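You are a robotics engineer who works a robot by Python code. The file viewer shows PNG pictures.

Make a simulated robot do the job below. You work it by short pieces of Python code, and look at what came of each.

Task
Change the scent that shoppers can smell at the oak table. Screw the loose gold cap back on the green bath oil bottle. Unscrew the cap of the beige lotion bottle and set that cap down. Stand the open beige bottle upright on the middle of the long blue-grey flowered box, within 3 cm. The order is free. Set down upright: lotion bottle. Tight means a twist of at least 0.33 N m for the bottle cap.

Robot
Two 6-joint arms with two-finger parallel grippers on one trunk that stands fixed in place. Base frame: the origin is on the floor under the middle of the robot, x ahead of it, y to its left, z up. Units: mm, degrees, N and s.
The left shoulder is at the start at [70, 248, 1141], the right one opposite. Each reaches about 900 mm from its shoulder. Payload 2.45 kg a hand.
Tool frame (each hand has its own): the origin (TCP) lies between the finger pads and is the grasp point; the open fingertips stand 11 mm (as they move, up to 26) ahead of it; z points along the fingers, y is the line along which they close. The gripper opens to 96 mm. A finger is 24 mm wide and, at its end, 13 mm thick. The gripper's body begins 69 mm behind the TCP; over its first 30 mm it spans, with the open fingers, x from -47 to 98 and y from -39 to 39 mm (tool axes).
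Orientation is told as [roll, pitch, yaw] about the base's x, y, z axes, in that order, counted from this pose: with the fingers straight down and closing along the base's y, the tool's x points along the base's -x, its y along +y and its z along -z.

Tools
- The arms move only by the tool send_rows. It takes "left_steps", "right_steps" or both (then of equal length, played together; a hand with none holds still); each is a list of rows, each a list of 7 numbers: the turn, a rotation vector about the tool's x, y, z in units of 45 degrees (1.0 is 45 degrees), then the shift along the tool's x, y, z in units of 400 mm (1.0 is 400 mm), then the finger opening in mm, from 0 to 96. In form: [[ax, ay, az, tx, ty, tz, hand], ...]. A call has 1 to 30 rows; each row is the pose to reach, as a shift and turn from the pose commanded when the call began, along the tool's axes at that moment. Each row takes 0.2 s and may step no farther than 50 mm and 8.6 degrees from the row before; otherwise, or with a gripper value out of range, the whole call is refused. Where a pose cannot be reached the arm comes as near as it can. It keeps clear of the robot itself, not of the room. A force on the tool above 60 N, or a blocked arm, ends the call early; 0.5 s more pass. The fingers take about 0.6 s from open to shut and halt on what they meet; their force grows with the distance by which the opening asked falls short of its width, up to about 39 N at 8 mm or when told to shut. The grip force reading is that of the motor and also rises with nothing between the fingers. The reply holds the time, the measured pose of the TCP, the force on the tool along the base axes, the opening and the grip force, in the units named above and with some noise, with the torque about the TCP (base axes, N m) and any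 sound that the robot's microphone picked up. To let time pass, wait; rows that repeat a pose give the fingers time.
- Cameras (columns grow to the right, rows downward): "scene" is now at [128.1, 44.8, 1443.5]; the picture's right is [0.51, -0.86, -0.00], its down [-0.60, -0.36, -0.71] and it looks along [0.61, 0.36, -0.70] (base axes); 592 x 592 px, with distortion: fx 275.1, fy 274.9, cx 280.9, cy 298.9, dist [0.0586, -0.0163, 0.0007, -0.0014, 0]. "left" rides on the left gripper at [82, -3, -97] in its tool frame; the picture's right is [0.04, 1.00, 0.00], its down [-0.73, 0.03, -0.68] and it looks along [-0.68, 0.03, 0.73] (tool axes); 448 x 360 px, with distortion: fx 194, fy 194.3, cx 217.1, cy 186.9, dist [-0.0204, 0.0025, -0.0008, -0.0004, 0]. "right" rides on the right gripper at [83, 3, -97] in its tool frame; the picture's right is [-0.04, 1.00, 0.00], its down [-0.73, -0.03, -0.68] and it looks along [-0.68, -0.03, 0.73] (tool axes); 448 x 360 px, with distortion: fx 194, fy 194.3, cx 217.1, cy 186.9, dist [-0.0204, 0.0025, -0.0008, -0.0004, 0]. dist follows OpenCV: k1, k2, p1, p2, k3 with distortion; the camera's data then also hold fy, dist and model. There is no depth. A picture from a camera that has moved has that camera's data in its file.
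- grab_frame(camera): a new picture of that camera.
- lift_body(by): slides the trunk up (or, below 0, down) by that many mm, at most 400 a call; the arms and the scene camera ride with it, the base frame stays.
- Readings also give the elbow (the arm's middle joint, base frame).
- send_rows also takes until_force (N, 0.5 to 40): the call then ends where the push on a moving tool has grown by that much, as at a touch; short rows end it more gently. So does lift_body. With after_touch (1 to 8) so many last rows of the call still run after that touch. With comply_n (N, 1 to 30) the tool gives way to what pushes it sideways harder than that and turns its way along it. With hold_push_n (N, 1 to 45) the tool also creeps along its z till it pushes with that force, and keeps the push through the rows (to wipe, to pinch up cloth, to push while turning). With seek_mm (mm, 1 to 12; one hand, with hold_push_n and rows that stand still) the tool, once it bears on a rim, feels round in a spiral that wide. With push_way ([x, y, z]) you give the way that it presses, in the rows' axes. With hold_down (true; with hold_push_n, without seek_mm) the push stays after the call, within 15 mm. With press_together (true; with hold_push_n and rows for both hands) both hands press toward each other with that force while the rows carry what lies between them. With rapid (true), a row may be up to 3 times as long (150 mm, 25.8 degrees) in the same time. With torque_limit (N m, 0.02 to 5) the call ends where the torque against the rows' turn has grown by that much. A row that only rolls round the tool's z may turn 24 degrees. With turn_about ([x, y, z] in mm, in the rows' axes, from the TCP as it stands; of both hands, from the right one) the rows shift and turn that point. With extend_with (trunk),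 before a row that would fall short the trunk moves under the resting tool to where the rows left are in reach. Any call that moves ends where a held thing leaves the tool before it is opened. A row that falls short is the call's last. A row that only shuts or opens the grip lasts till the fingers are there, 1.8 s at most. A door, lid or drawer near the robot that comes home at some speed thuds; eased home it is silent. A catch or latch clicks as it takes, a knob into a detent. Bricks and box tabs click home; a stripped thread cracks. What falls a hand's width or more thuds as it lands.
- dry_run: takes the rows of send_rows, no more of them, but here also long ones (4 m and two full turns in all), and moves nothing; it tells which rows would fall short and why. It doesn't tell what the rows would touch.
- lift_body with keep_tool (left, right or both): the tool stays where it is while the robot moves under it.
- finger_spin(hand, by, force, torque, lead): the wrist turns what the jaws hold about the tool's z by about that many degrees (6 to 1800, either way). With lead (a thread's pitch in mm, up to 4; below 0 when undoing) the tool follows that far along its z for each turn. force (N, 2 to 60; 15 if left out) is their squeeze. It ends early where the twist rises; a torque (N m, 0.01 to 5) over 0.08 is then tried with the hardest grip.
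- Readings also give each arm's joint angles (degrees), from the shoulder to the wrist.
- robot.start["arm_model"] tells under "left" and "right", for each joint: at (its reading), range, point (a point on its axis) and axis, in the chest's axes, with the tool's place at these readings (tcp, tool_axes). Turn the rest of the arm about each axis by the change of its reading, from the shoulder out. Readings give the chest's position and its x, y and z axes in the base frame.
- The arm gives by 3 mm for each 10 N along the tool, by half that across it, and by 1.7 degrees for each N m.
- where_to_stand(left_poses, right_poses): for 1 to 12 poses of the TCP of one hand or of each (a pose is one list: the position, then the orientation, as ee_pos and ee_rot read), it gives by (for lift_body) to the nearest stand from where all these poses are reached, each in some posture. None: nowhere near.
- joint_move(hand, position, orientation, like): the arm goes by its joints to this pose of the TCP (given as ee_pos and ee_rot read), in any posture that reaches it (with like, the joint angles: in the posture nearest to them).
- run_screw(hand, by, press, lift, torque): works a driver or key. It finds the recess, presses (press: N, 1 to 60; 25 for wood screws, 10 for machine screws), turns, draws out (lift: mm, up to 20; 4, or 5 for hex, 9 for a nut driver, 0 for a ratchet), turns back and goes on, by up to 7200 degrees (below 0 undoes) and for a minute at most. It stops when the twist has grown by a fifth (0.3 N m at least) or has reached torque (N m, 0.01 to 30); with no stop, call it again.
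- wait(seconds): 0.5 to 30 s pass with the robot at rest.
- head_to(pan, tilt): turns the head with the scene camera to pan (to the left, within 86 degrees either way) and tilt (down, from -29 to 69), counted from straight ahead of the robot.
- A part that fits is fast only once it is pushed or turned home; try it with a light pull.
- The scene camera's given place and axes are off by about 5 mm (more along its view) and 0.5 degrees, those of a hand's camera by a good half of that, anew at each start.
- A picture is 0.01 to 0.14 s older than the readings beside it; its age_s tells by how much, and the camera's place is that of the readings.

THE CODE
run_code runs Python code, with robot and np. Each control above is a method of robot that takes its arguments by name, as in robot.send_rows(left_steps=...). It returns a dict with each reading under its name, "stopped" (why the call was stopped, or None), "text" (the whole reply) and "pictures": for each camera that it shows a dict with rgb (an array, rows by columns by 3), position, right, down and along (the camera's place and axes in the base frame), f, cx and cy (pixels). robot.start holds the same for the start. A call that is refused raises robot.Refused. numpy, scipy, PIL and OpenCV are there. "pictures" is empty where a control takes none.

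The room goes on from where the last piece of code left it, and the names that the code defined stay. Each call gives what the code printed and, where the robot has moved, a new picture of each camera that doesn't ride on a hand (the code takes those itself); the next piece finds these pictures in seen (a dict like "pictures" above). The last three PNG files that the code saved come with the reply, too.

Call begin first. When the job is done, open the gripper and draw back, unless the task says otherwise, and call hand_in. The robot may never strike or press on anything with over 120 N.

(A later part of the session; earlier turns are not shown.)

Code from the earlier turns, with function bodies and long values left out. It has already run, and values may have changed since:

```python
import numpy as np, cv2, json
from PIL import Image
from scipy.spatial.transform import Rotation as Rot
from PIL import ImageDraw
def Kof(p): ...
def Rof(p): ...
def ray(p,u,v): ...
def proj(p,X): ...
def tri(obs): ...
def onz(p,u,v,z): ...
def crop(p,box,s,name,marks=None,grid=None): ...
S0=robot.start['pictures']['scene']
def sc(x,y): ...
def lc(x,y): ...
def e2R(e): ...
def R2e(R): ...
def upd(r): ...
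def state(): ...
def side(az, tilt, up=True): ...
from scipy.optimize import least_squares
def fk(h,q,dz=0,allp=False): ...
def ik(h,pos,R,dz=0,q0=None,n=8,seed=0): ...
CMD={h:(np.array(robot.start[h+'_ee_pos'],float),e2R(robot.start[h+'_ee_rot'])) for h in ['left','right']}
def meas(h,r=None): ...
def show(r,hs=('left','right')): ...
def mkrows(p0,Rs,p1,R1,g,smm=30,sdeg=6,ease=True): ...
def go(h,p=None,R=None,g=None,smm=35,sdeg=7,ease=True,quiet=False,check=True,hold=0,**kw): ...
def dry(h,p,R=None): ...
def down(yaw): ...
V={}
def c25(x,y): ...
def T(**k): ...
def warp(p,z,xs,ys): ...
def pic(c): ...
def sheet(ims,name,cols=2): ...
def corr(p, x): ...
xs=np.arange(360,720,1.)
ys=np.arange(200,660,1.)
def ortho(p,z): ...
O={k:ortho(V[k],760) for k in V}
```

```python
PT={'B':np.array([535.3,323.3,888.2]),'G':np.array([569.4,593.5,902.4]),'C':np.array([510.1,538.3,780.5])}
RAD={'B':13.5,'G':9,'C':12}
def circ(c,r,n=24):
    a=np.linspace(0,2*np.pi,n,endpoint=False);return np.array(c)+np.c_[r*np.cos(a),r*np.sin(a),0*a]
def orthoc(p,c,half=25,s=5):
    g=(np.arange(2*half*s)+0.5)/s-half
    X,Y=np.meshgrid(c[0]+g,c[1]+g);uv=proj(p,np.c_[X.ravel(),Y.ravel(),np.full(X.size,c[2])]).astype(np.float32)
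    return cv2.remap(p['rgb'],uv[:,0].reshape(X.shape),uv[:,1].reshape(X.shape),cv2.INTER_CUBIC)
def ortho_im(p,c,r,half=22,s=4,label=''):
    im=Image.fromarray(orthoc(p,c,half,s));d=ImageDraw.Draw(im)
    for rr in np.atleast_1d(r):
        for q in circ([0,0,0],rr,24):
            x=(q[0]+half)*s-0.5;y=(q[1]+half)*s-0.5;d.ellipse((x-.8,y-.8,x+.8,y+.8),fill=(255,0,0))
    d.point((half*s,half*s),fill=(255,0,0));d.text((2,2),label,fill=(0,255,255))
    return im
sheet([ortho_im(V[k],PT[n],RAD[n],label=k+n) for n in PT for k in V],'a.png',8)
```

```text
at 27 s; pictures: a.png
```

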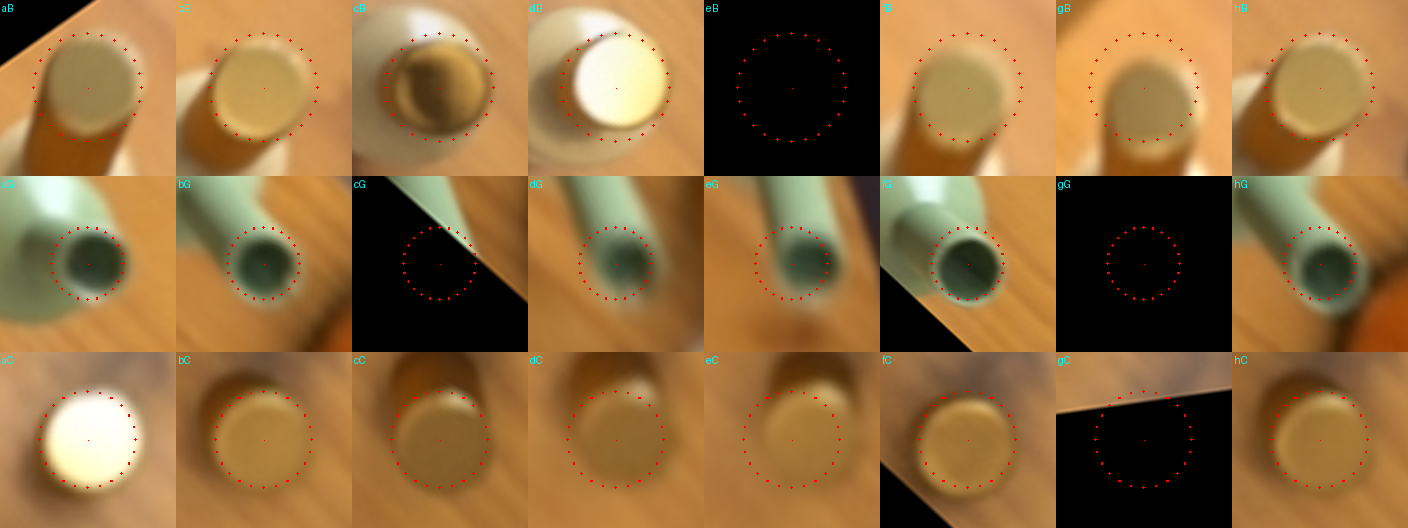

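```python
off={'aB':(1.2,-.5),'bB':(-.7,.5),'cB':(.5,.2),'dB':(1.2,-1.7),'fB':(-1.2,2.5),'gB':(2.2,5),'hB':(.7,0),
'aG':(1.7,-.2),'bG':(.2,.5),'dG':(2.7,0),'eG':(4.2,-1),'fG':(.2,1.5),'hG':(2,2),
'aC':(1.2,-.2),'bC':(0,.2),'cC':(1,0),'dC':(2,-2.7),'eC':(3.7,-2),'fC':(-.2,1.7),'hC':(.7,.2)}
OB=[(k[0],k[1],proj(V[k[0]],PT[k[1]]+[o[0],o[1],0])[0]) for k,o in off.items()]
names='BGC'
def res(x):
    out=[]
    for k,n,uv in OB:
        i=names.index(n);out+=list((proj(corr(V[k],x[:6]),x[6+3*i:9+3*i])[0]-uv)/0.6)
    return np.r_[out,x[:3]/2.5,x[3:6]/0.3]
s=least_squares(res,np.r_[np.zeros(6),PT['B'],PT['G'],PT['C']],diff_step=None,x_scale=1)
cov=np.linalg.inv(s.jac.T@s.jac)
print(s.x.round(2),np.sqrt(np.diag(cov)).round(2),np.std(s.fun[:-6])*0.6)
XL=s.x[:6].copy()
for i,n in enumerate(names): PT[n]=s.x[6+3*i:9+3*i].copy()
VC={k:corr(V[k],XL) for k in V}
xs=np.arange(500,570,1.);ys=np.arange(465,520,1.)
for z in range(752,770,2):
    W={k:warp(VC[k],z,xs,ys) for k in 'abcdefh'}
    ks=list(W);print(z,np.mean([np.corrcoef(W[i].ravel(),W[j].ravel())[0,1] for i in ks for j in ks if i<j]).round(3))
# side-plane views of the bottles
def sidev(p,c,zr,half=35,s=5,grid=True):
    d=np.array(c[:2])-np.array(p['position'][:2]);d/=np.linalg.norm(d);e=np.array([d[1],-d[0]])
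    g=(np.arange(2*half*s)+0.5)/s-half;zz=zr[1]-(np.arange(int((zr[1]-zr[0])*s))+0.5)/s
    G,Z=np.meshgrid(g,zz);uv=proj(p,np.c_[c[0]+G.ravel()*e[0],c[1]+G.ravel()*e[1],Z.ravel()]).astype(np.float32)
    im=Image.fromarray(cv2.remap(p['rgb'],uv[:,0].reshape(G.shape),uv[:,1].reshape(G.shape),cv2.INTER_CUBIC));dr=ImageDraw.Draw(im)
    if grid:
      for z in range(int(zr[0])//10*10+10,int(zr[1]),10):
        y=(zr[1]-z)*s;dr.text((0,y-5),str(z),fill=(0,255,255))
        for gx in range(-30,31,10): dr.ellipse(((gx+half)*s-1,y-1,(gx+half)*s+1,y+1),fill=(255,0,0))
    return im
sheet([sidev(VC[k],PT['B'],(735,925)) for k in 'afg']+[sidev(VC[k],PT['G'],(735,925)) for k in 'cde'],'a.png',6)
```

```text
[6.6000e-01 1.6800e+00 1.4200e+00 0.0000e+00 1.0000e-02 1.0000e-01
 5.3778e+02 3.2398e+02 8.8734e+02 5.7174e+02 5.9367e+02 9.0403e+02
 5.1299e+02 5.3940e+02 7.7992e+02] [0.76 1.8  1.92 0.17 0.15 0.13 0.46 0.46 2.63 0.65 0.69 2.71 0.52 0.58
 2.88] 0.44409477337818637
752 0.766
754 0.833
756 0.881
758 0.9
760 0.884
762 0.837
764 0.768
766 0.689
768 0.613
at 27 s; pictures: none, as the robot has not moved
```

View /workdir/runs/start0/a.png

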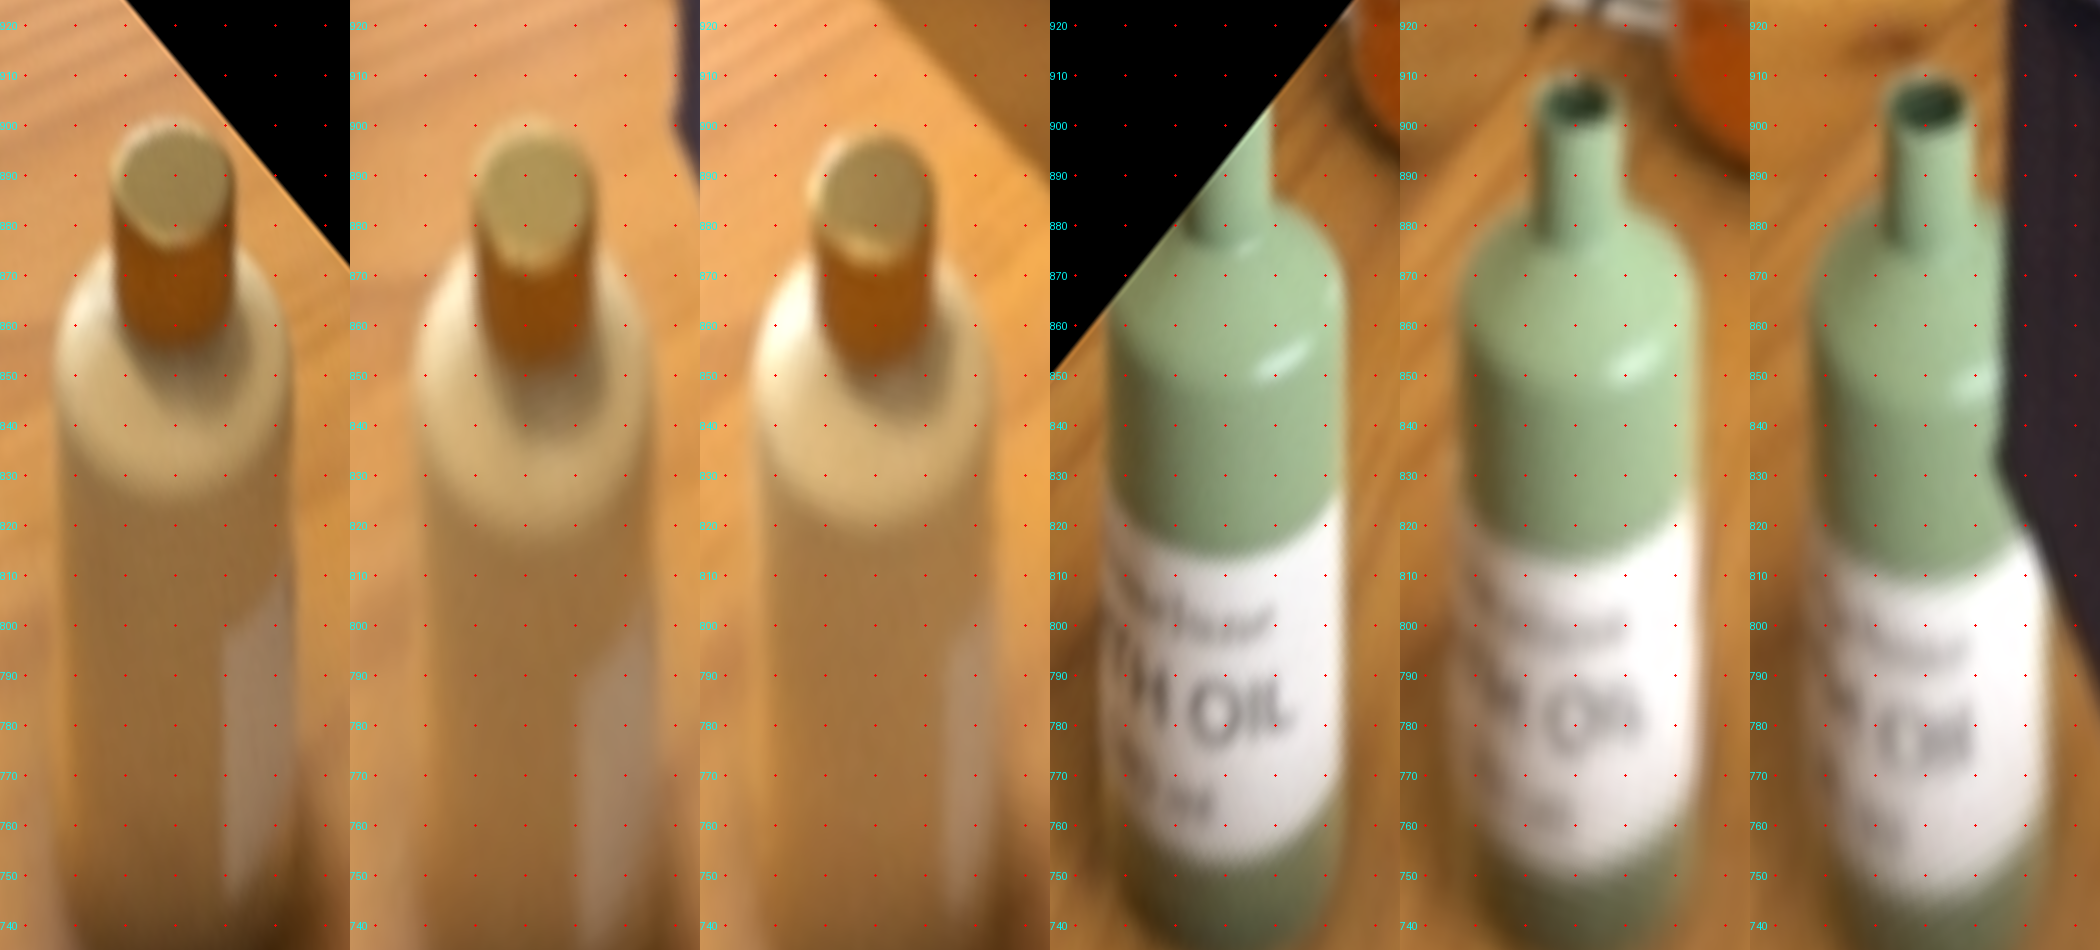

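```python
ZT=758
def ortho_map(p,z,x0,x1,y0,y1,s=1.5,name=None,step=50,marks=None):
    # picture: up = +x, left = +y
    X,Y=np.meshgrid(x1-(np.arange(int((x1-x0)*s))+.5)/s,y1-(np.arange(int((y1-y0)*s))+.5)/s,indexing='ij')
    P=np.c_[X.ravel(),Y.ravel(),np.full(X.size,z)];uv=proj(p,P).astype(np.float32)
    uv[(P-p['position'])@np.array(p['along'])<20]=-10
    im=Image.fromarray(cv2.remap(p['rgb'],uv[:,0].reshape(X.shape),uv[:,1].reshape(X.shape),cv2.INTER_CUBIC));d=ImageDraw.Draw(im)
    for x in range(int(np.ceil(x0/step))*step,int(x1),step):
        d.text((0,(x1-x)*s-5),str(x),fill=(0,255,255))
        for y in range(int(np.ceil(y0/step))*step,int(y1),step):
            d.ellipse(((y1-y)*s-1,(x1-x)*s-1,(y1-y)*s+1,(x1-x)*s+1),fill=(255,0,0))
    for y in range(int(np.ceil(y0/step))*step,int(y1),step): d.text(((y1-y)*s-8,0),str(y),fill=(0,255,255))
    if marks is not None:
        for m in marks: d.ellipse(((y1-m[1])*s-1.5,(x1-m[0])*s-1.5,(y1-m[1])*s+1.5,(x1-m[0])*s+1.5),fill=(0,255,0))
    if name: im.save(name)
    return im
ortho_map(S0,ZT,250,1050,-250,750,1.2,'m1.png')
for P in [(580,140),(600,130),(620,110),(600,150),(580,160)]:
  for az in [80,90]:
    for dz in [0,-50,-100]:
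        q=ik('right',np.array([*P,820]),side(az,5),dz,q0=[89.4,-21.4,0,61.6,109,-80,26.1],n=1)[0]
        q2=ik('left',np.array([*P,900]),down(0),dz,q0=[128,-13,0,93,14,-35,0],n=1)[0]
        print(P,az,dz,q[0],q[1].tolist(),'| L',q2[0],q2[1][[1,4,5]].tolist())
```

```text
(580, 140) 80 0 0.0 [91.9, -21.8, 0.0, 72.4, 118.9, -75.8, 17.3] | L 0.0 [-16.0, 16.9, -36.1]
(580, 140) 80 -50 3.9 [99.6, -23.0, 0.0, 78.9, 120.0, -78.1, 19.2] | L 0.0 [-16.1, 16.8, -41.6]
(580, 140) 80 -100 14.0 [106.1, -23.0, 0.0, 82.7, 118.6, -80.4, 22.7] | L 0.0 [-15.8, 16.2, -47.7]
(580, 140) 90 0 0.0 [88.9, -19.4, 0.0, 62.5, 105.2, -76.7, 25.4] | L 0.0 [-16.0, 16.9, -36.1]
(580, 140) 90 -50 0.0 [97.2, -21.0, 0.0, 70.7, 107.7, -78.7, 25.6] | L 0.0 [-16.1, 16.8, -41.6]
(580, 140) 90 -100 0.0 [104.9, -22.4, 0.0, 76.9, 109.6, -80.6, 27.4] | L 0.0 [-15.8, 16.2, -47.7]
(600, 130) 80 0 0.0 [90.6, -19.6, 0.0, 68.0, 116.0, -74.5, 20.4] | L 0.0 [-16.2, 15.0, -39.4]
(600, 130) 80 -50 0.0 [98.7, -21.3, 0.0, 75.7, 118.2, -76.5, 21.3] | L 0.0 [-16.3, 15.4, -44.6]
(600, 130) 80 -100 0.0 [106.5, -22.8, 0.0, 81.6, 119.7, -78.1, 23.7] | L 0.0 [-16.1, 15.1, -50.5]
(600, 130) 90 0 0.0 [87.1, -17.5, 0.0, 57.0, 102.4, -76.2, 29.3] | L 0.0 [-16.2, 15.0, -39.4]
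(600, 130) 90 -50 0.0 [95.5, -18.9, 0.0, 65.7, 104.8, -78.0, 29.0] | L 0.0 [-16.3, 15.4, -44.6]
(600, 130) 90 -100 0.0 [103.1, -20.1, 0.0, 72.2, 106.7, -79.6, 30.3] | L 0.0 [-16.1, 15.1, -50.5]
(620, 110) 80 0 0.0 [89.4, -16.7, 0.0, 64.0, 112.3, -74.1, 23.4] | L 0.0 [-17.5, 14.0, -43.3]
(620, 110) 80 -50 0.0 [97.5, -18.0, 0.0, 72.0, 114.3, -75.8, 23.9] | L 0.0 [-17.6, 14.6, -48.4]
(620, 110) 80 -100 0.0 [105.0, -19.3, 0.0, 78.1, 115.7, -77.2, 25.7] | L 0.0 [-17.3, 14.7, -54.1]
(620, 110) 90 0 0.0 [85.3, -14.9, 0.0, 51.7, 99.0, -76.7, 33.1] | L 0.0 [-17.5, 14.0, -43.3]
(620, 110) 90 -50 0.0 [93.8, -15.9, 0.0, 61.1, 101.4, -78.1, 32.2] | L 0.0 [-17.6, 14.6, -48.4]
(620, 110) 90 -100 0.0 [101.5, -16.9, 0.0, 67.9, 103.0, -79.5, 33.0] | L 0.0 [-17.3, 14.7, -54.1]
(600, 150) 80 0 0.0 [89.9, -21.5, 0.0, 65.8, 117.4, -73.0, 21.4] | L 0.0 [-13.6, 12.9, -38.5]
(600, 150) 80 -50 1.9 [98.0, -23.0, 0.0, 73.2, 119.2, -75.3, 22.6] | L 0.0 [-13.7, 13.1, -43.7]
(600, 150) 80 -100 11.9 [104.4, -23.0, 0.0, 77.0, 118.0, -77.6, 26.1] | L 0.0 [-13.5, 12.9, -49.7]
(600, 150) 90 0 0.0 [86.2, -19.3, 0.0, 54.5, 103.3, -74.7, 30.7] | L 0.0 [-13.6, 12.9, -38.5]
(600, 150) 90 -50 0.0 [94.8, -20.7, 0.0, 63.5, 106.2, -76.6, 30.2] | L 0.0 [-13.7, 13.1, -43.7]
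(600, 150) 90 -100 0.0 [102.6, -22.1, 0.0, 70.2, 108.3, -78.4, 31.5] | L 0.0 [-13.5, 12.9, -49.7]
(580, 160) 80 0 4.6 [90.6, -23.0, 0.0, 69.0, 119.0, -74.5, 19.0] | L 0.0 [-13.2, 14.2, -35.2]
(580, 160) 80 -50 16.9 [97.3, -23.0, 0.0, 73.7, 117.8, -77.5, 21.8] | L 0.0 [-13.2, 14.1, -40.7]
(580, 160) 80 -100 27.3 [103.9, -23.0, 0.0, 77.8, 116.5, -79.9, 25.2] | L 0.0 [-13.1, 13.6, -46.8]
(580, 160) 90 0 0.0 [88.1, -21.2, 0.0, 60.1, 106.3, -75.1, 26.7] | L 0.0 [-13.2, 14.2, -35.2]
(580, 160) 90 -50 0.0 [96.6, -22.9, 0.0, 68.5, 109.2, -77.3, 26.9] | L 0.0 [-13.2, 14.1, -40.7]
(580, 160) 90 -100 9.9 [103.0, -23.0, 0.0, 72.4, 108.7, -80.1, 29.8] | L 0.0 [-13.1, 13.6, -46.8]
at 27 s; pictures: m1.png
```

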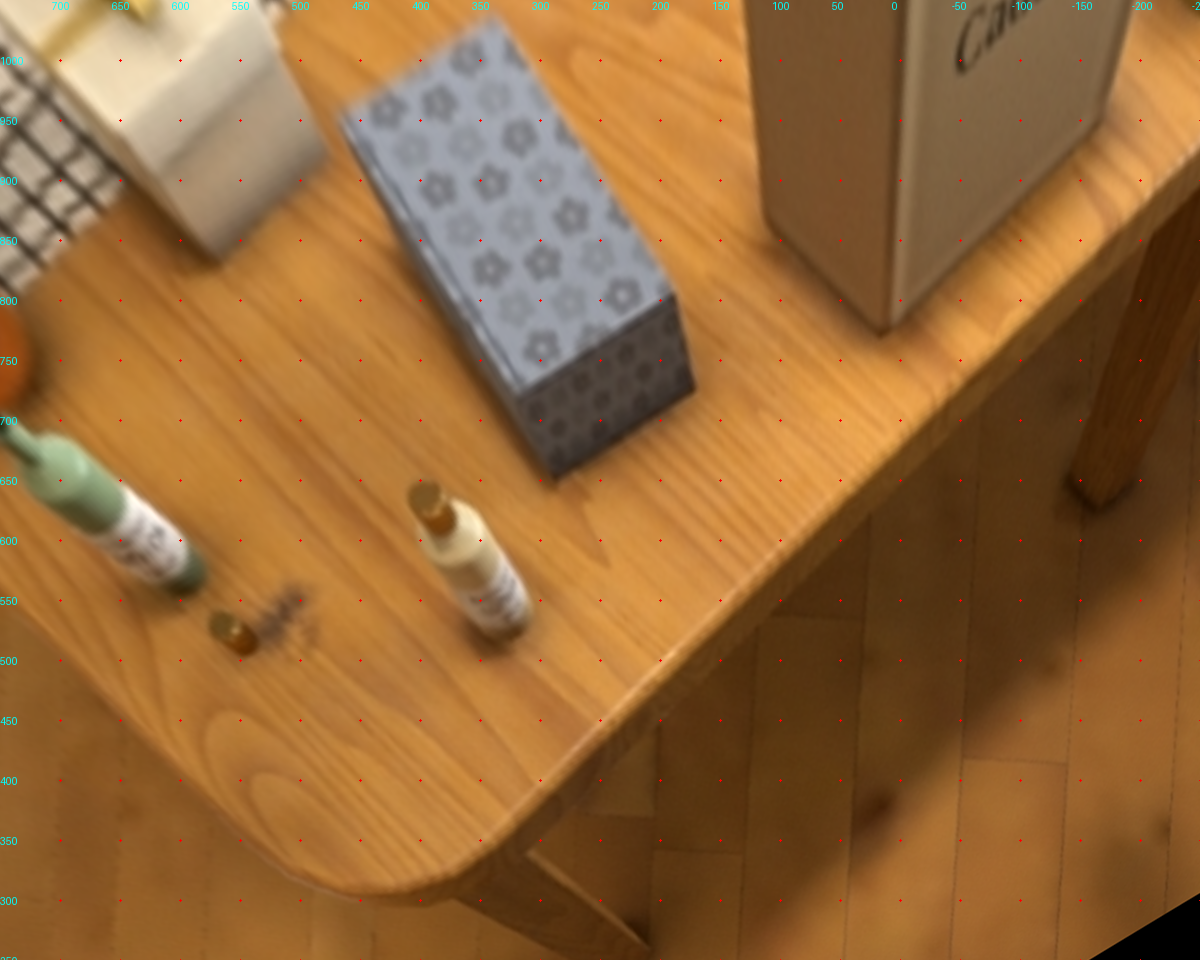

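```python
r=go('left',[480,440,900],down(0),g=25,smm=40)
V['i']=pic('left')
r=go('left',[480,440,805],down(0),until_force=8)
V['j']=pic('left')
r=go('left',[480,440,770],down(0),smm=2,ease=False,until_force=2.5)
r=upd(robot.wait(seconds=0.5));show(r,('left',))
V['k']=pic('left')
crop(V['k'],(0,0,448,290),2.5,'t1.png',grid=20)
r=go('left',[480,440,830],down(0))
```

```text
t 28.6 stopped: None
  left [478.6, 438.0, 900.4] [-0.2, 0.1, 0.0] F [-0.2, 1.2, 0.1] M [0.04, 0.05, 0.01] gap 25.4 gf 0.0 q [141.0, 39.4, 0.0, 110.0, -54.3, -37.0, 20.6]
  # left joints allow a turn about the tool's z of: [190.0, -150.0]
t 33.3 stopped: None
  left [476.3, 438.3, 805.6] [-0.3, 0.1, -0.1] F [-0.5, -0.2, -0.1] M [0.03, 0.01, -0.04] gap 25.4 gf 0.1 q [125.7, 36.9, 0.0, 106.5, -57.5, -24.2, 23.7]
  # left joints allow a turn about the tool's z of: [190.0, -150.0]
t 36.7 stopped: stopped in row 12 (left hand): the force on the tool changed by as much as was asked; the commanded pose now lies on the row's line, as far along as the tool got
  left [478.6, 438.3, 785.2] [-0.3, 0.1, -0.1] F [-0.5, 0.1, 0.3] M [0.02, -0.02, 0.0] gap 25.4 gf 0.0 q [122.5, 35.8, 0.0, 105.1, -56.9, -21.7, 23.7]
  # left joints allow a turn about the tool's z of: [190.0, -150.0]
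  # stopped in row 12 (left hand): the force on the tool changed by as much as was asked; the commanded pose now lies on the row's line, as far along as the tool got
t 37.2 stopped: None
  left [478.9, 438.0, 785.9] [-0.3, 0.1, -0.1] F [0.2, 0.2, 1.9] M [0.02, 0.03, 0.0] gap 25.4 gf 0.0 q [122.5, 35.9, 0.0, 105.0, -56.7, -21.8, 23.3]
t 38.6 stopped: None
  left [479.1, 440.2, 831.3] [0.1, -0.1, 0.1] F [-0.4, 0.2, -0.4] M [0.01, 0.02, 0.01] gap 25.4 gf 0.1 q [130.0, 37.9, 0.0, 107.6, -58.2, -27.6, 24.0]
  # left joints allow a turn about the tool's z of: [190.0, -150.0]
at 39 s; pictures: scene, t1.png
```

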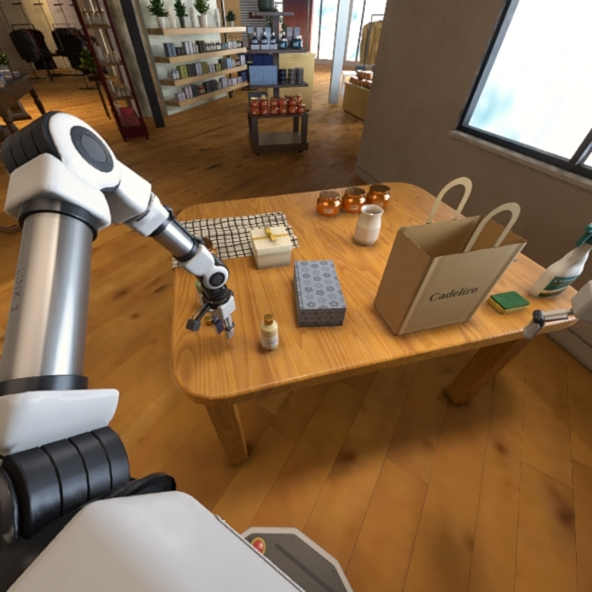

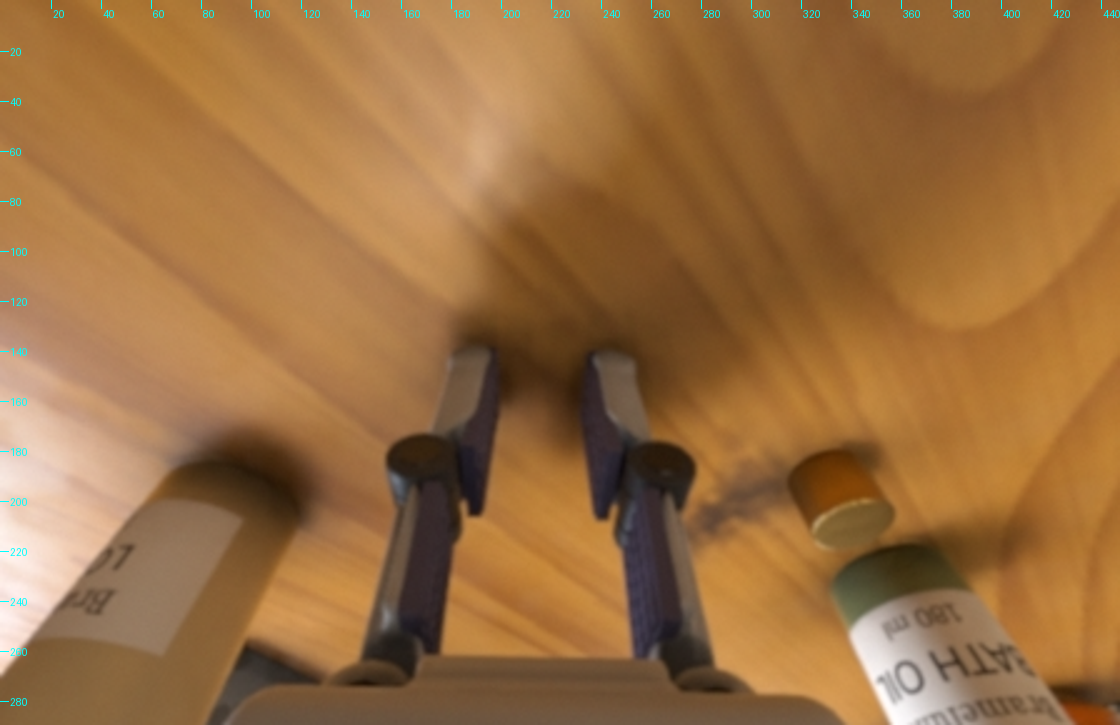

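```python
ZT=760
def avg(h,n=4):
    P=[];Rs=[]
    for i in range(n):
        r=upd(robot.wait(seconds=0.5));p,R=meas(h,r);P.append(p);Rs.append(R)
    return np.mean(P,0),Rot.from_matrix(np.array(Rs)).mean().as_matrix(),np.std(P,0)
def sync(h,n=3):
    p,R,sd=avg(h,n);print('sync',h,'d',(p-CMD[h][0]).round(1),Rot.from_matrix(R@CMD[h][1].T).as_rotvec(degrees=True).round(2),'sd',sd.round(2));CMD[h]=(p,R)
def goto(h,p,R,**k):
    go(h,p,R,quiet=True,**k);sync(h);return go(h,p,R)
r=go('left',[480,440,950],down(0),g=50,quiet=True)
goto('left',[538,324,945],down(0))
def lp():
    return corr(pic('left'),XL)
p=lp();V['B1']=p
for n in PT: PT[n][2]+=1.5
im=crop(p,(120,40,320,240),4,'t2.png',marks=proj(p,circ(PT['B'],12.5)),grid=20)
ortho_im(p,PT['B'],12.5,half=30,s=8).save('t3.png')
```

```text
sync left d [-2.  -0.3  1.6] [0.1 0.  0. ] sd [0. 0. 0.]
t 44.5 stopped: None
  left [538.4, 324.5, 945.4] [0.1, 0.0, 0.0] F [-0.3, -0.5, 0.3] M [-0.02, 0.02, 0.02] gap 49.7 gf 0.1 q [138.7, 13.3, 0.0, 105.2, -18.4, -33.8, 6.5]
  # left joints allow a turn about the tool's z of: [170.0, -160.0]
at 45 s; pictures: scene, t2.png, t3.png
```

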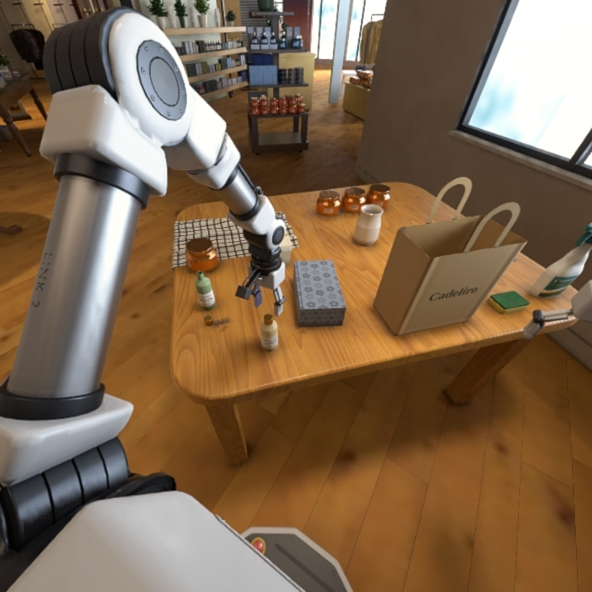

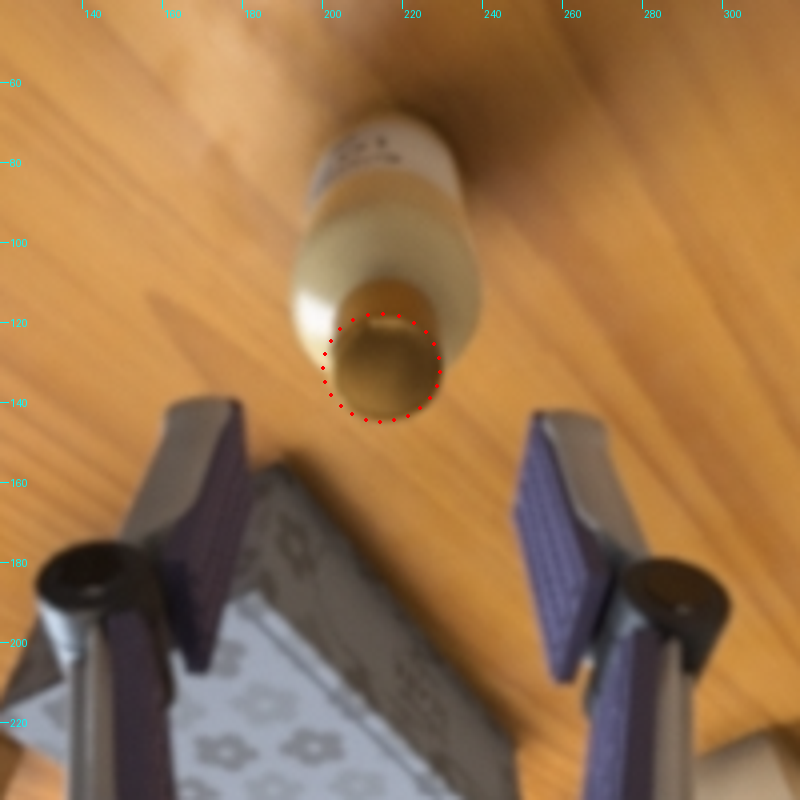

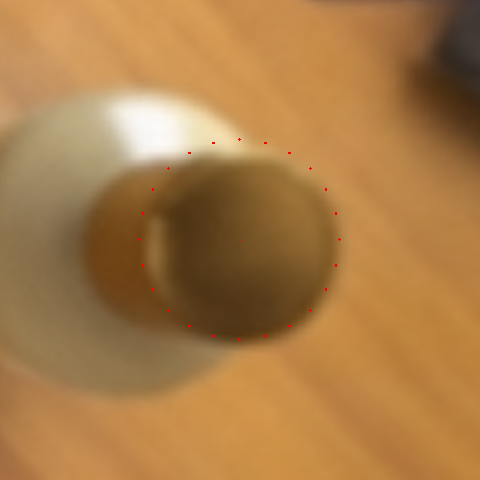

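```python
r=go('left',[538,325.2,896],down(0),until_force=4)
p=lp();V['B2']=p
r=go('left',g=0,hold=4)
p2=lp();V['B3']=p2
sheet([crop(q,(140,80,300,240),4,None,marks=proj(q,circ(PT['B']+[.3,1.2,0],12)),grid=20) for q in (p,p2)],'t2.png')
```

```text
t 47.5 stopped: None
  left [539.9, 325.0, 895.8] [0.1, 0.0, 0.0] F [0.3, 0.1, -0.3] M [0.0, 0.01, 0.03] gap 49.7 gf 0.1 q [132.5, 13.5, 0.0, 104.6, -19.8, -28.2, 7.5]
  # left joints allow a turn about the tool's z of: [180.0, -160.0]
t 49.3 stopped: None
  left [538.7, 325.9, 896.1] [0.1, 0.1, -0.1] F [-0.6, 0.5, 2.9] M [0.02, 0.01, 0.03] gap 25.7 gf 38.2 q [132.4, 13.4, 0.0, 104.5, -19.5, -28.4, 7.2]
  # left joints allow a turn about the tool's z of: [180.0, -160.0]
at 50 s; pictures: scene, t2.png
```

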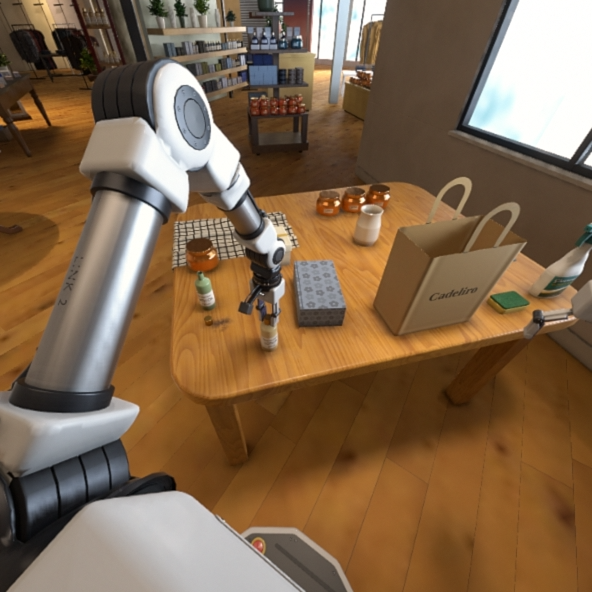

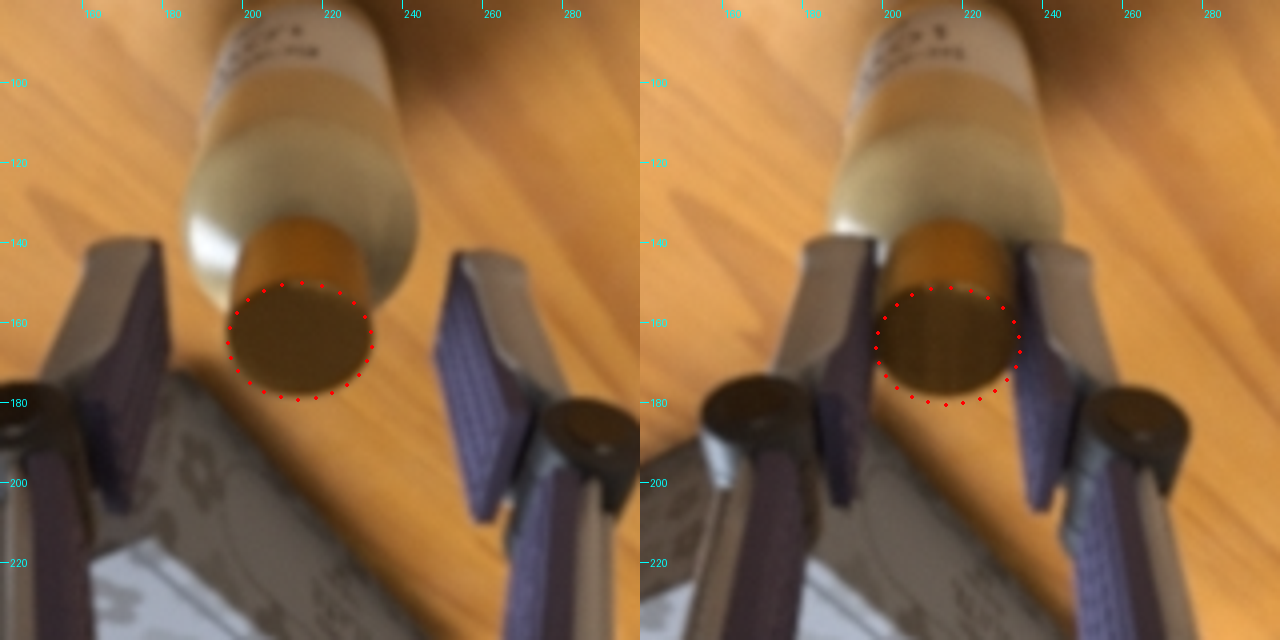

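```python
r=go('left',[538,325.2,926],smm=15)
r=upd(robot.wait(seconds=0.6));show(r,('left',))
W=np.array([620,148.])
dry('left',[*W,926])
r=go('left',[*W,926],smm=25)
V['B4']=lp()
r=go('left',[*W,902],smm=10,until_force=3)
r=go('left',[*W,890],smm=1.5,ease=False,until_force=2.5)
r=upd(robot.wait(seconds=0.6));show(r,('left',))
V['B5']=lp()
crop(V['B5'],(0,0,448,290),2.5,'t1.png',grid=20)
```

```text
t 51.1 stopped: None
  left [540.0, 325.5, 925.4] [0.0, 0.0, -0.1] F [-1.1, 0.3, 0.2] M [-0.03, -0.01, 0.0] gap 25.7 gf 0.1 q [136.3, 13.6, 0.0, 105.0, -19.0, -31.7, 6.7]
  # left joints allow a turn about the tool's z of: [180.0, -160.0]
t 51.8 stopped: None
  left [539.8, 325.6, 925.4] [0.0, 0.0, -0.1] F [-0.8, -0.2, 0.6] M [0.05, 0.01, -0.03] gap 0.0 gf 31.6 q [136.3, 13.6, 0.0, 105.0, -19.0, -31.7, 6.7]
every row is in reach
t 52.4 stopped: stopped in row 2 (left hand): the held thing left the tool; the commanded pose is now the measured one
  left [539.6, 325.6, 925.4] [0.0, 0.0, -0.1] F [-0.3, 1.4, -0.4] M [-0.02, -0.01, 0.0] gap 0.0 gf 30.8 q [136.4, 13.6, 0.0, 105.0, -19.0, -31.7, 6.7]
  # left joints allow a turn about the tool's z of: [180.0, -160.0]
  # stopped in row 2 (left hand): the held thing left the tool; the commanded pose is now the measured one
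t 62.0 stopped: None
  left [619.9, 146.7, 901.1] [0.1, 0.0, -0.1] F [-0.4, -0.4, -0.6] M [0.0, 0.02, -0.01] gap 0.0 gf 31.0 q [125.2, -13.3, 0.0, 83.9, 11.4, -40.9, 2.2]
  # left joints allow a turn about the tool's z of: [170.0, -170.0]
t 64.1 stopped: None
  left [618.3, 147.6, 890.0] [0.1, 0.1, -0.1] F [-0.1, -0.5, -0.2] M [-0.03, 0.0, -0.02] gap 0.0 gf 31.2 q [123.9, -13.2, 0.0, 83.8, 11.3, -39.7, 2.3]
  # left joints allow a turn about the tool's z of: [170.0, -170.0]
t 64.7 stopped: None
  left [618.5, 147.7, 890.1] [0.1, 0.0, -0.1] F [-0.1, -0.3, -0.4] M [-0.02, 0.01, -0.03] gap 0.0 gf 30.6 q [123.9, -13.2, 0.0, 83.8, 11.3, -39.7, 2.3]
at 65 s; pictures: scene, t1.png
```

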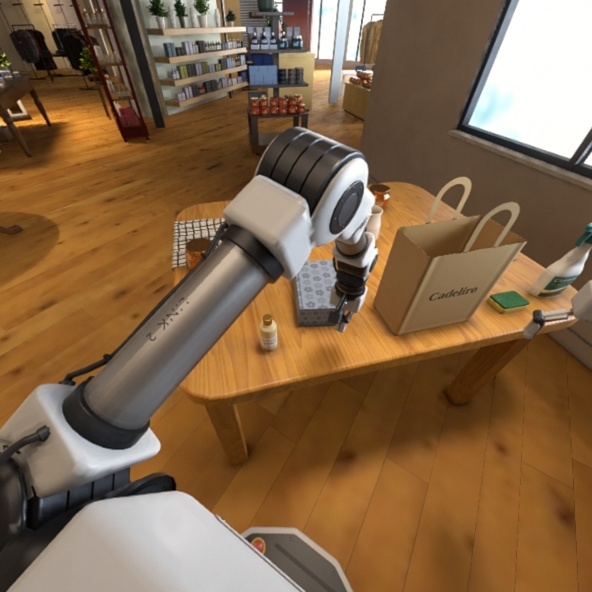

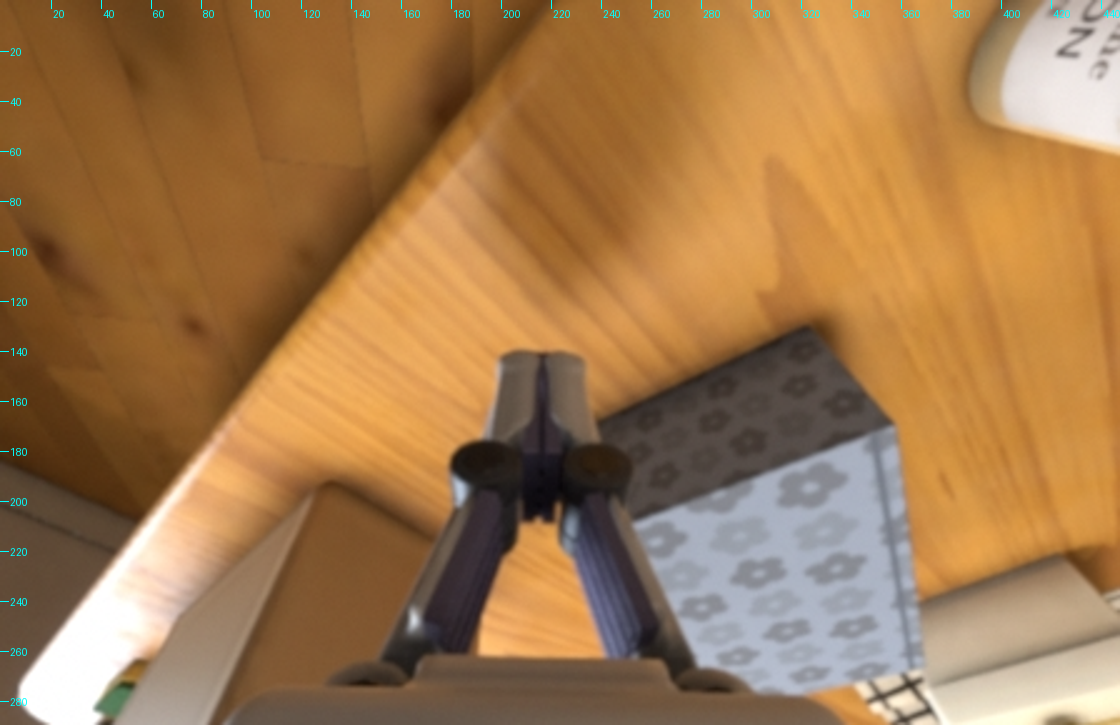

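```python
r=go('left',[*W,950],g=50,quiet=True)
goto('left',[538,325,945],down(0))
p=lp();V['B6']=p
sheet([ortho_im(q,PT['B'],12.5,half=30,s=8) for q in (V['B1'],p)],'t3.png')
sheet([crop(q,(180,115,255,215),8,None,grid=10) for q in (V['B2'],V['B3'])],'t2.png')
```

```text
sync left d [-1.2  1.6 -0.2] [ 0.1 -0.  -0.2] sd [0. 0. 0.]
t 70.6 stopped: None
  left [539.2, 323.1, 945.5] [0.1, 0.1, -0.2] F [0.1, 0.6, 0.0] M [-0.01, 0.0, 0.01] gap 49.5 gf 0.0 q [138.8, 13.3, 0.0, 105.0, -18.3, -34.2, 6.3]
  # left joints allow a turn about the tool's z of: [170.0, -160.0]
at 71 s; pictures: scene, t3.png, t2.png
```

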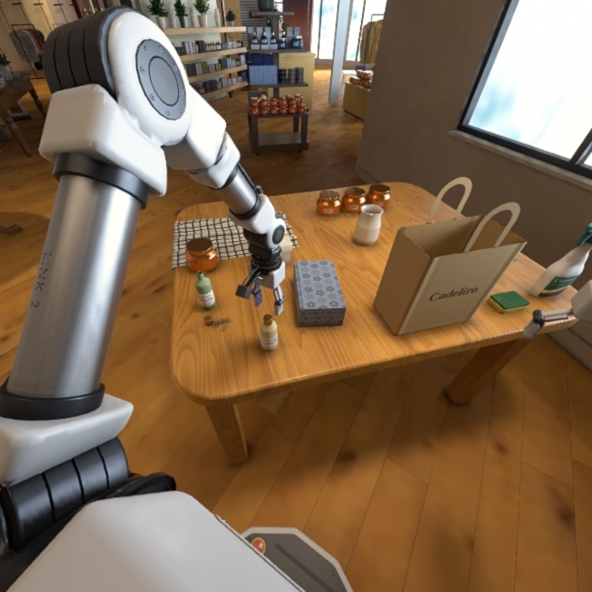

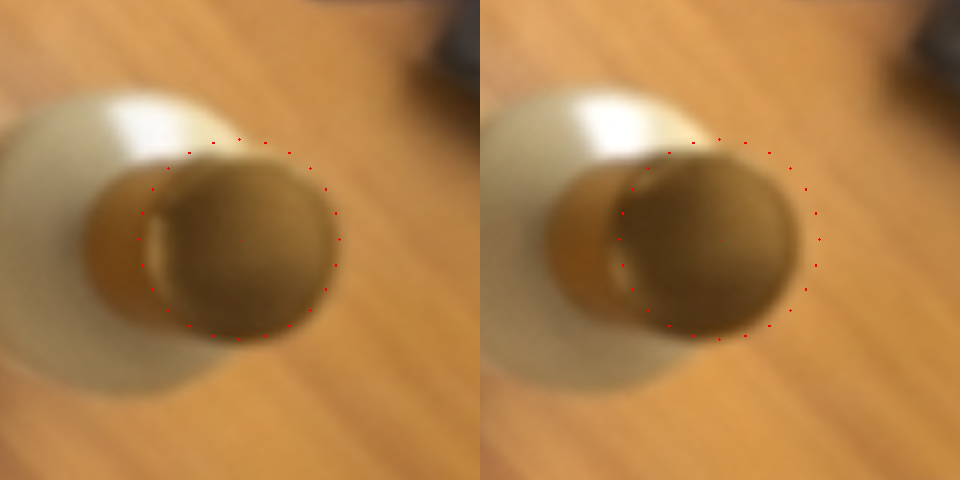

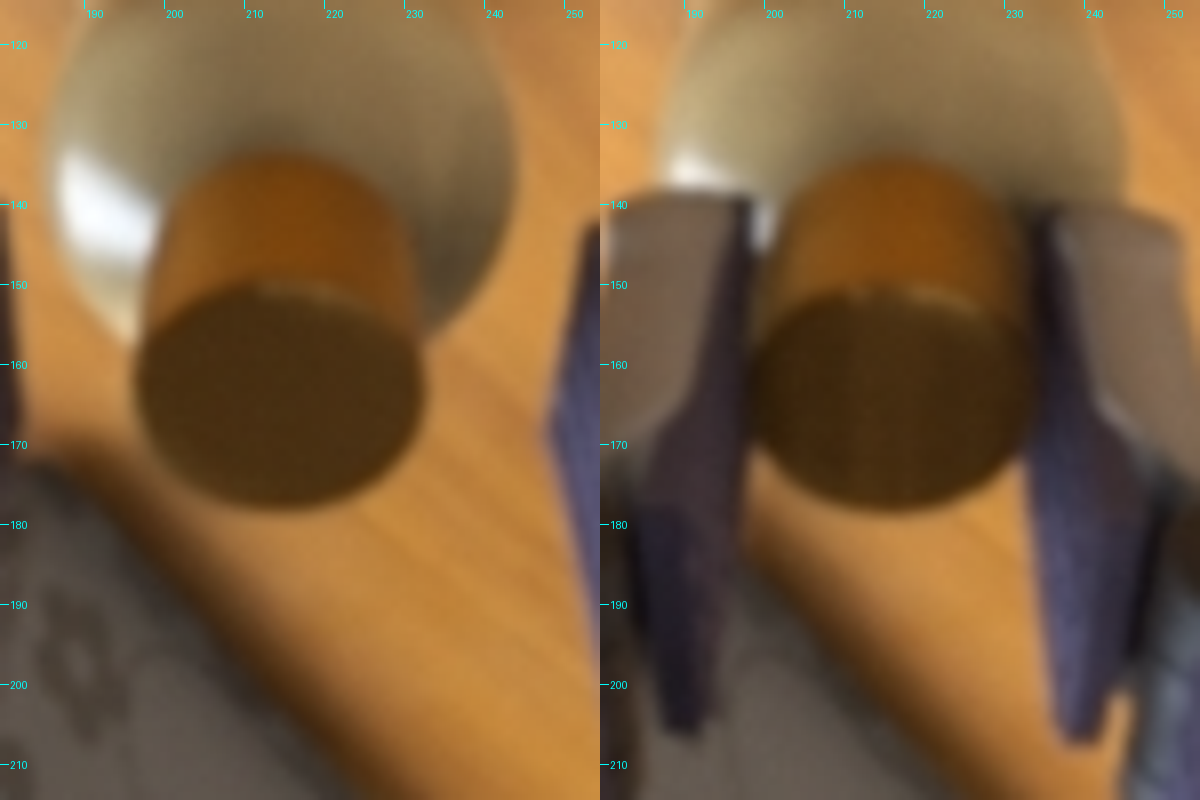

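```python
def brief(r,h='left',tag=''):
    print(tag,'t',r['time_s'],r[h+'_ee_pos'],'F',r[h+'_ft_force'],'M',r[h+'_moment'],'gap',r[h+'_finger_gap'],'gf',r[h+'_gripper_force'],r['stopped'] or '')
def wt(h='left',s=0.5,tag='wait'):
    r=upd(robot.wait(seconds=s));brief(r,h,tag);return r
r=go('left',[537,325.2,899],down(0),until_force=4,quiet=True);brief(r)
wt()
r=go('left',g=30,quiet=True,hold=1);brief(r)
r=go('left',g=0,quiet=True);brief(r)
wt();wt();wt(s=1)
V['B7']=lp()
for z in [900,902,905]:
    r=go('left',[537,325.2,z],quiet=True,hold=2);brief(r);wt()
V['B8']=lp()
sheet([crop(q,(140,80,300,240),4,None,grid=20) for q in (V['B7'],V['B8'])],'t2.png')
```

```text
t 73.4 [539.0, 323.9, 899.4] F [0.9, 0.5, -0.9] M [0.01, 0.0, 0.01] gap 49.5 gf 0.1 
wait t 73.9 [539.0, 323.7, 899.7] F [-0.1, -0.7, -0.2] M [0.0, 0.01, -0.03] gap 49.5 gf 0.1 
 t 74.7 [539.3, 323.5, 899.8] F [-0.4, 0.1, -0.9] M [0.0, -0.02, 0.0] gap 29.9 gf 0.1 
 t 75.3 [539.4, 323.6, 899.9] F [-0.6, 0.2, -0.3] M [0.03, -0.01, -0.01] gap 25.6 gf 38.8 
wait t 75.8 [539.4, 323.6, 899.9] F [-0.2, 0.3, 0.7] M [0.04, 0.02, -0.01] gap 25.6 gf 38.6 
wait t 76.3 [539.4, 323.6, 899.9] F [-0.5, 1.0, 0.6] M [0.01, 0.01, 0.0] gap 25.6 gf 39.2 
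wait t 77.3 [539.4, 323.5, 899.9] F [-0.4, 0.9, 0.3] M [0.01, 0.01, 0.01] gap 25.6 gf 38.5 
 t 78.5 [538.7, 324.1, 900.6] F [-0.6, -0.3, 0.0] M [-0.02, 0.06, 0.0] gap 25.6 gf 38.2 
wait t 79.0 [538.7, 324.2, 900.7] F [-0.4, 0.8, 0.0] M [0.0, -0.01, 0.04] gap 25.6 gf 39.0 
 t 79.7 [538.0, 322.7, 902.1] F [0.9, 0.2, -2.5] M [-0.02, 0.0, 0.0] gap 25.6 gf 38.6 
wait t 80.2 [538.0, 322.7, 902.0] F [-0.4, -1.1, -2.1] M [0.01, -0.03, 0.02] gap 25.6 gf 39.0 
 t 81.1 [537.5, 324.2, 904.8] F [-0.5, -0.1, -1.1] M [0.0, -0.02, 0.03] gap 25.6 gf 38.8 
wait t 81.6 [537.4, 324.2, 904.9] F [0.3, -0.3, -1.5] M [0.01, -0.03, 0.01] gap 25.6 gf 39.1
at 82 s; pictures: scene, t2.png
```

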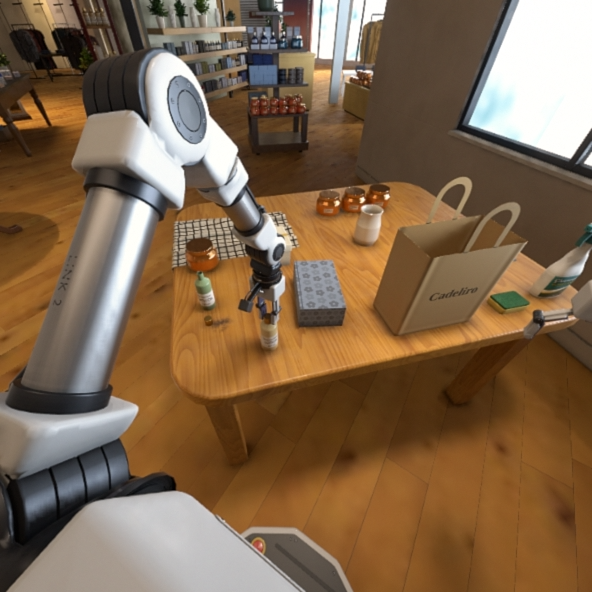

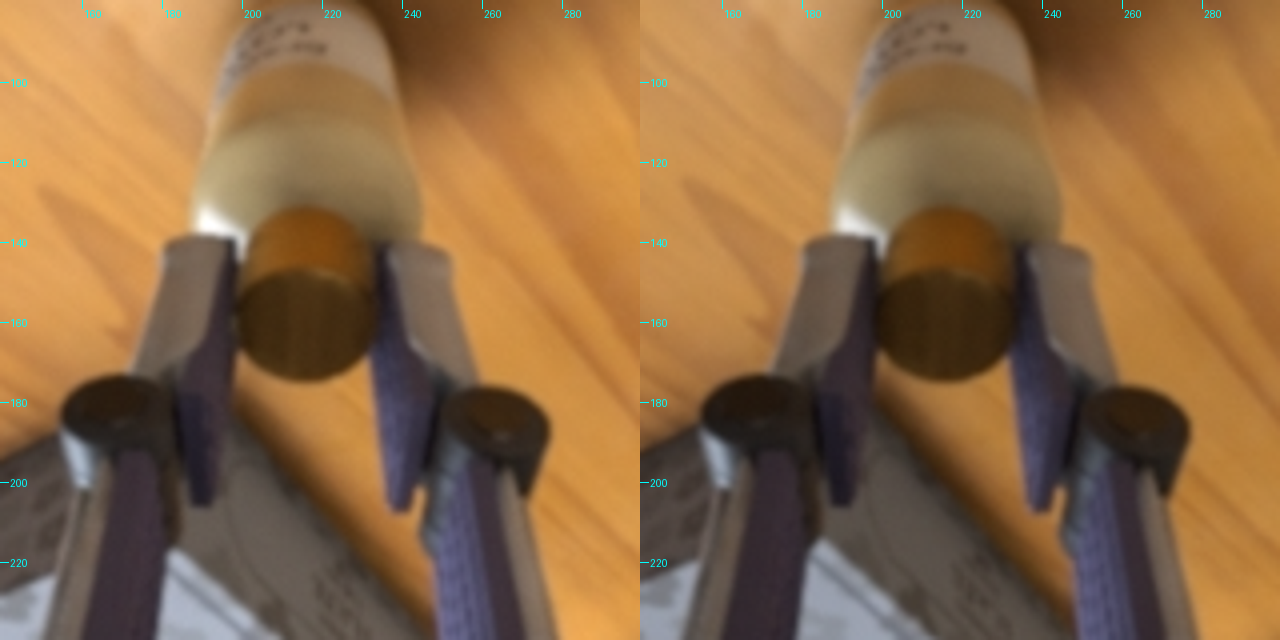

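```python
class Stop(Exception): pass
def held(r,h='left',lo=10):
    if r['stopped'] or r[h+'_gripper_force']<20 or r[h+'_finger_gap']<lo: raise Stop('check: '+str(r['stopped']))
try:
    r=go('left',[537,325.2,911],smm=3,quiet=True);brief(r);held(r)
    r=wt();held(r)
    r=go('left',[578,237,911],smm=14,quiet=True);brief(r);held(r)
    r=go('left',[*W,911],smm=14,quiet=True);brief(r);held(r)
    r=wt();held(r)
    V['B9']=lp()
    r=go('left',[*W,895],smm=1,ease=False,until_force=2.5,quiet=True);brief(r)
    wt()
except Stop as e: print(e)
V['B5']=lp()
crop(V['B5'],(0,0,448,290),2.5,'t1.png',grid=20)
```

```text
t 83.1 [538.7, 323.7, 911.7] F [0.5, -0.4, -1.0] M [-0.01, 0.02, 0.01] gap 25.6 gf 38.7 
wait t 83.6 [538.6, 323.6, 911.8] F [0.0, 0.2, -1.3] M [0.02, -0.01, -0.04] gap 25.6 gf 39.1 
 t 86.2 [577.8, 234.3, 911.3] F [1.2, -0.2, -1.2] M [-0.01, -0.01, 0.01] gap 25.6 gf 38.9 
 t 88.8 [621.4, 145.0, 911.1] F [-1.0, -0.3, -2.0] M [0.02, 0.01, -0.02] gap 25.6 gf 38.9 
wait t 89.3 [621.4, 145.2, 911.0] F [-0.7, -0.9, -2.1] M [-0.02, 0.02, -0.03] gap 25.6 gf 39.2 
t 93.2 stopped: stopped in row 15 (left hand): the force on the tool changed by as much as was asked; the commanded pose now lies on the row's line, as far along as the tool got
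  left [621.8, 145.8, 900.2] [0.1, 0.3, 0.4] F [-0.6, 0.4, -0.3] M [0.01, -0.02, -0.03] gap 25.6 gf 38.9 q [124.6, -13.3, 0.0, 83.0, 11.2, -41.3, 2.9]
  # left joints allow a turn about the tool's z of: [170.0, -170.0]
  # stopped in row 15 (left hand): the force on the tool changed by as much as was asked; the commanded pose now lies on the row's line, as far along as the tool got
 t 93.2 [621.8, 145.8, 900.2] F [-0.6, 0.4, -0.3] M [0.01, -0.02, -0.03] gap 25.6 gf 38.9 stopped in row 15 (left hand): the force on the tool changed by as much as was asked; the commanded pose now lies on the row's line, as far along as the tool got
wait t 93.7 [621.8, 145.8, 900.2] F [0.0, -0.4, -0.9] M [-0.04, 0.01, -0.03] gap 25.6 gf 38.5
at 94 s; pictures: scene, t1.png
```

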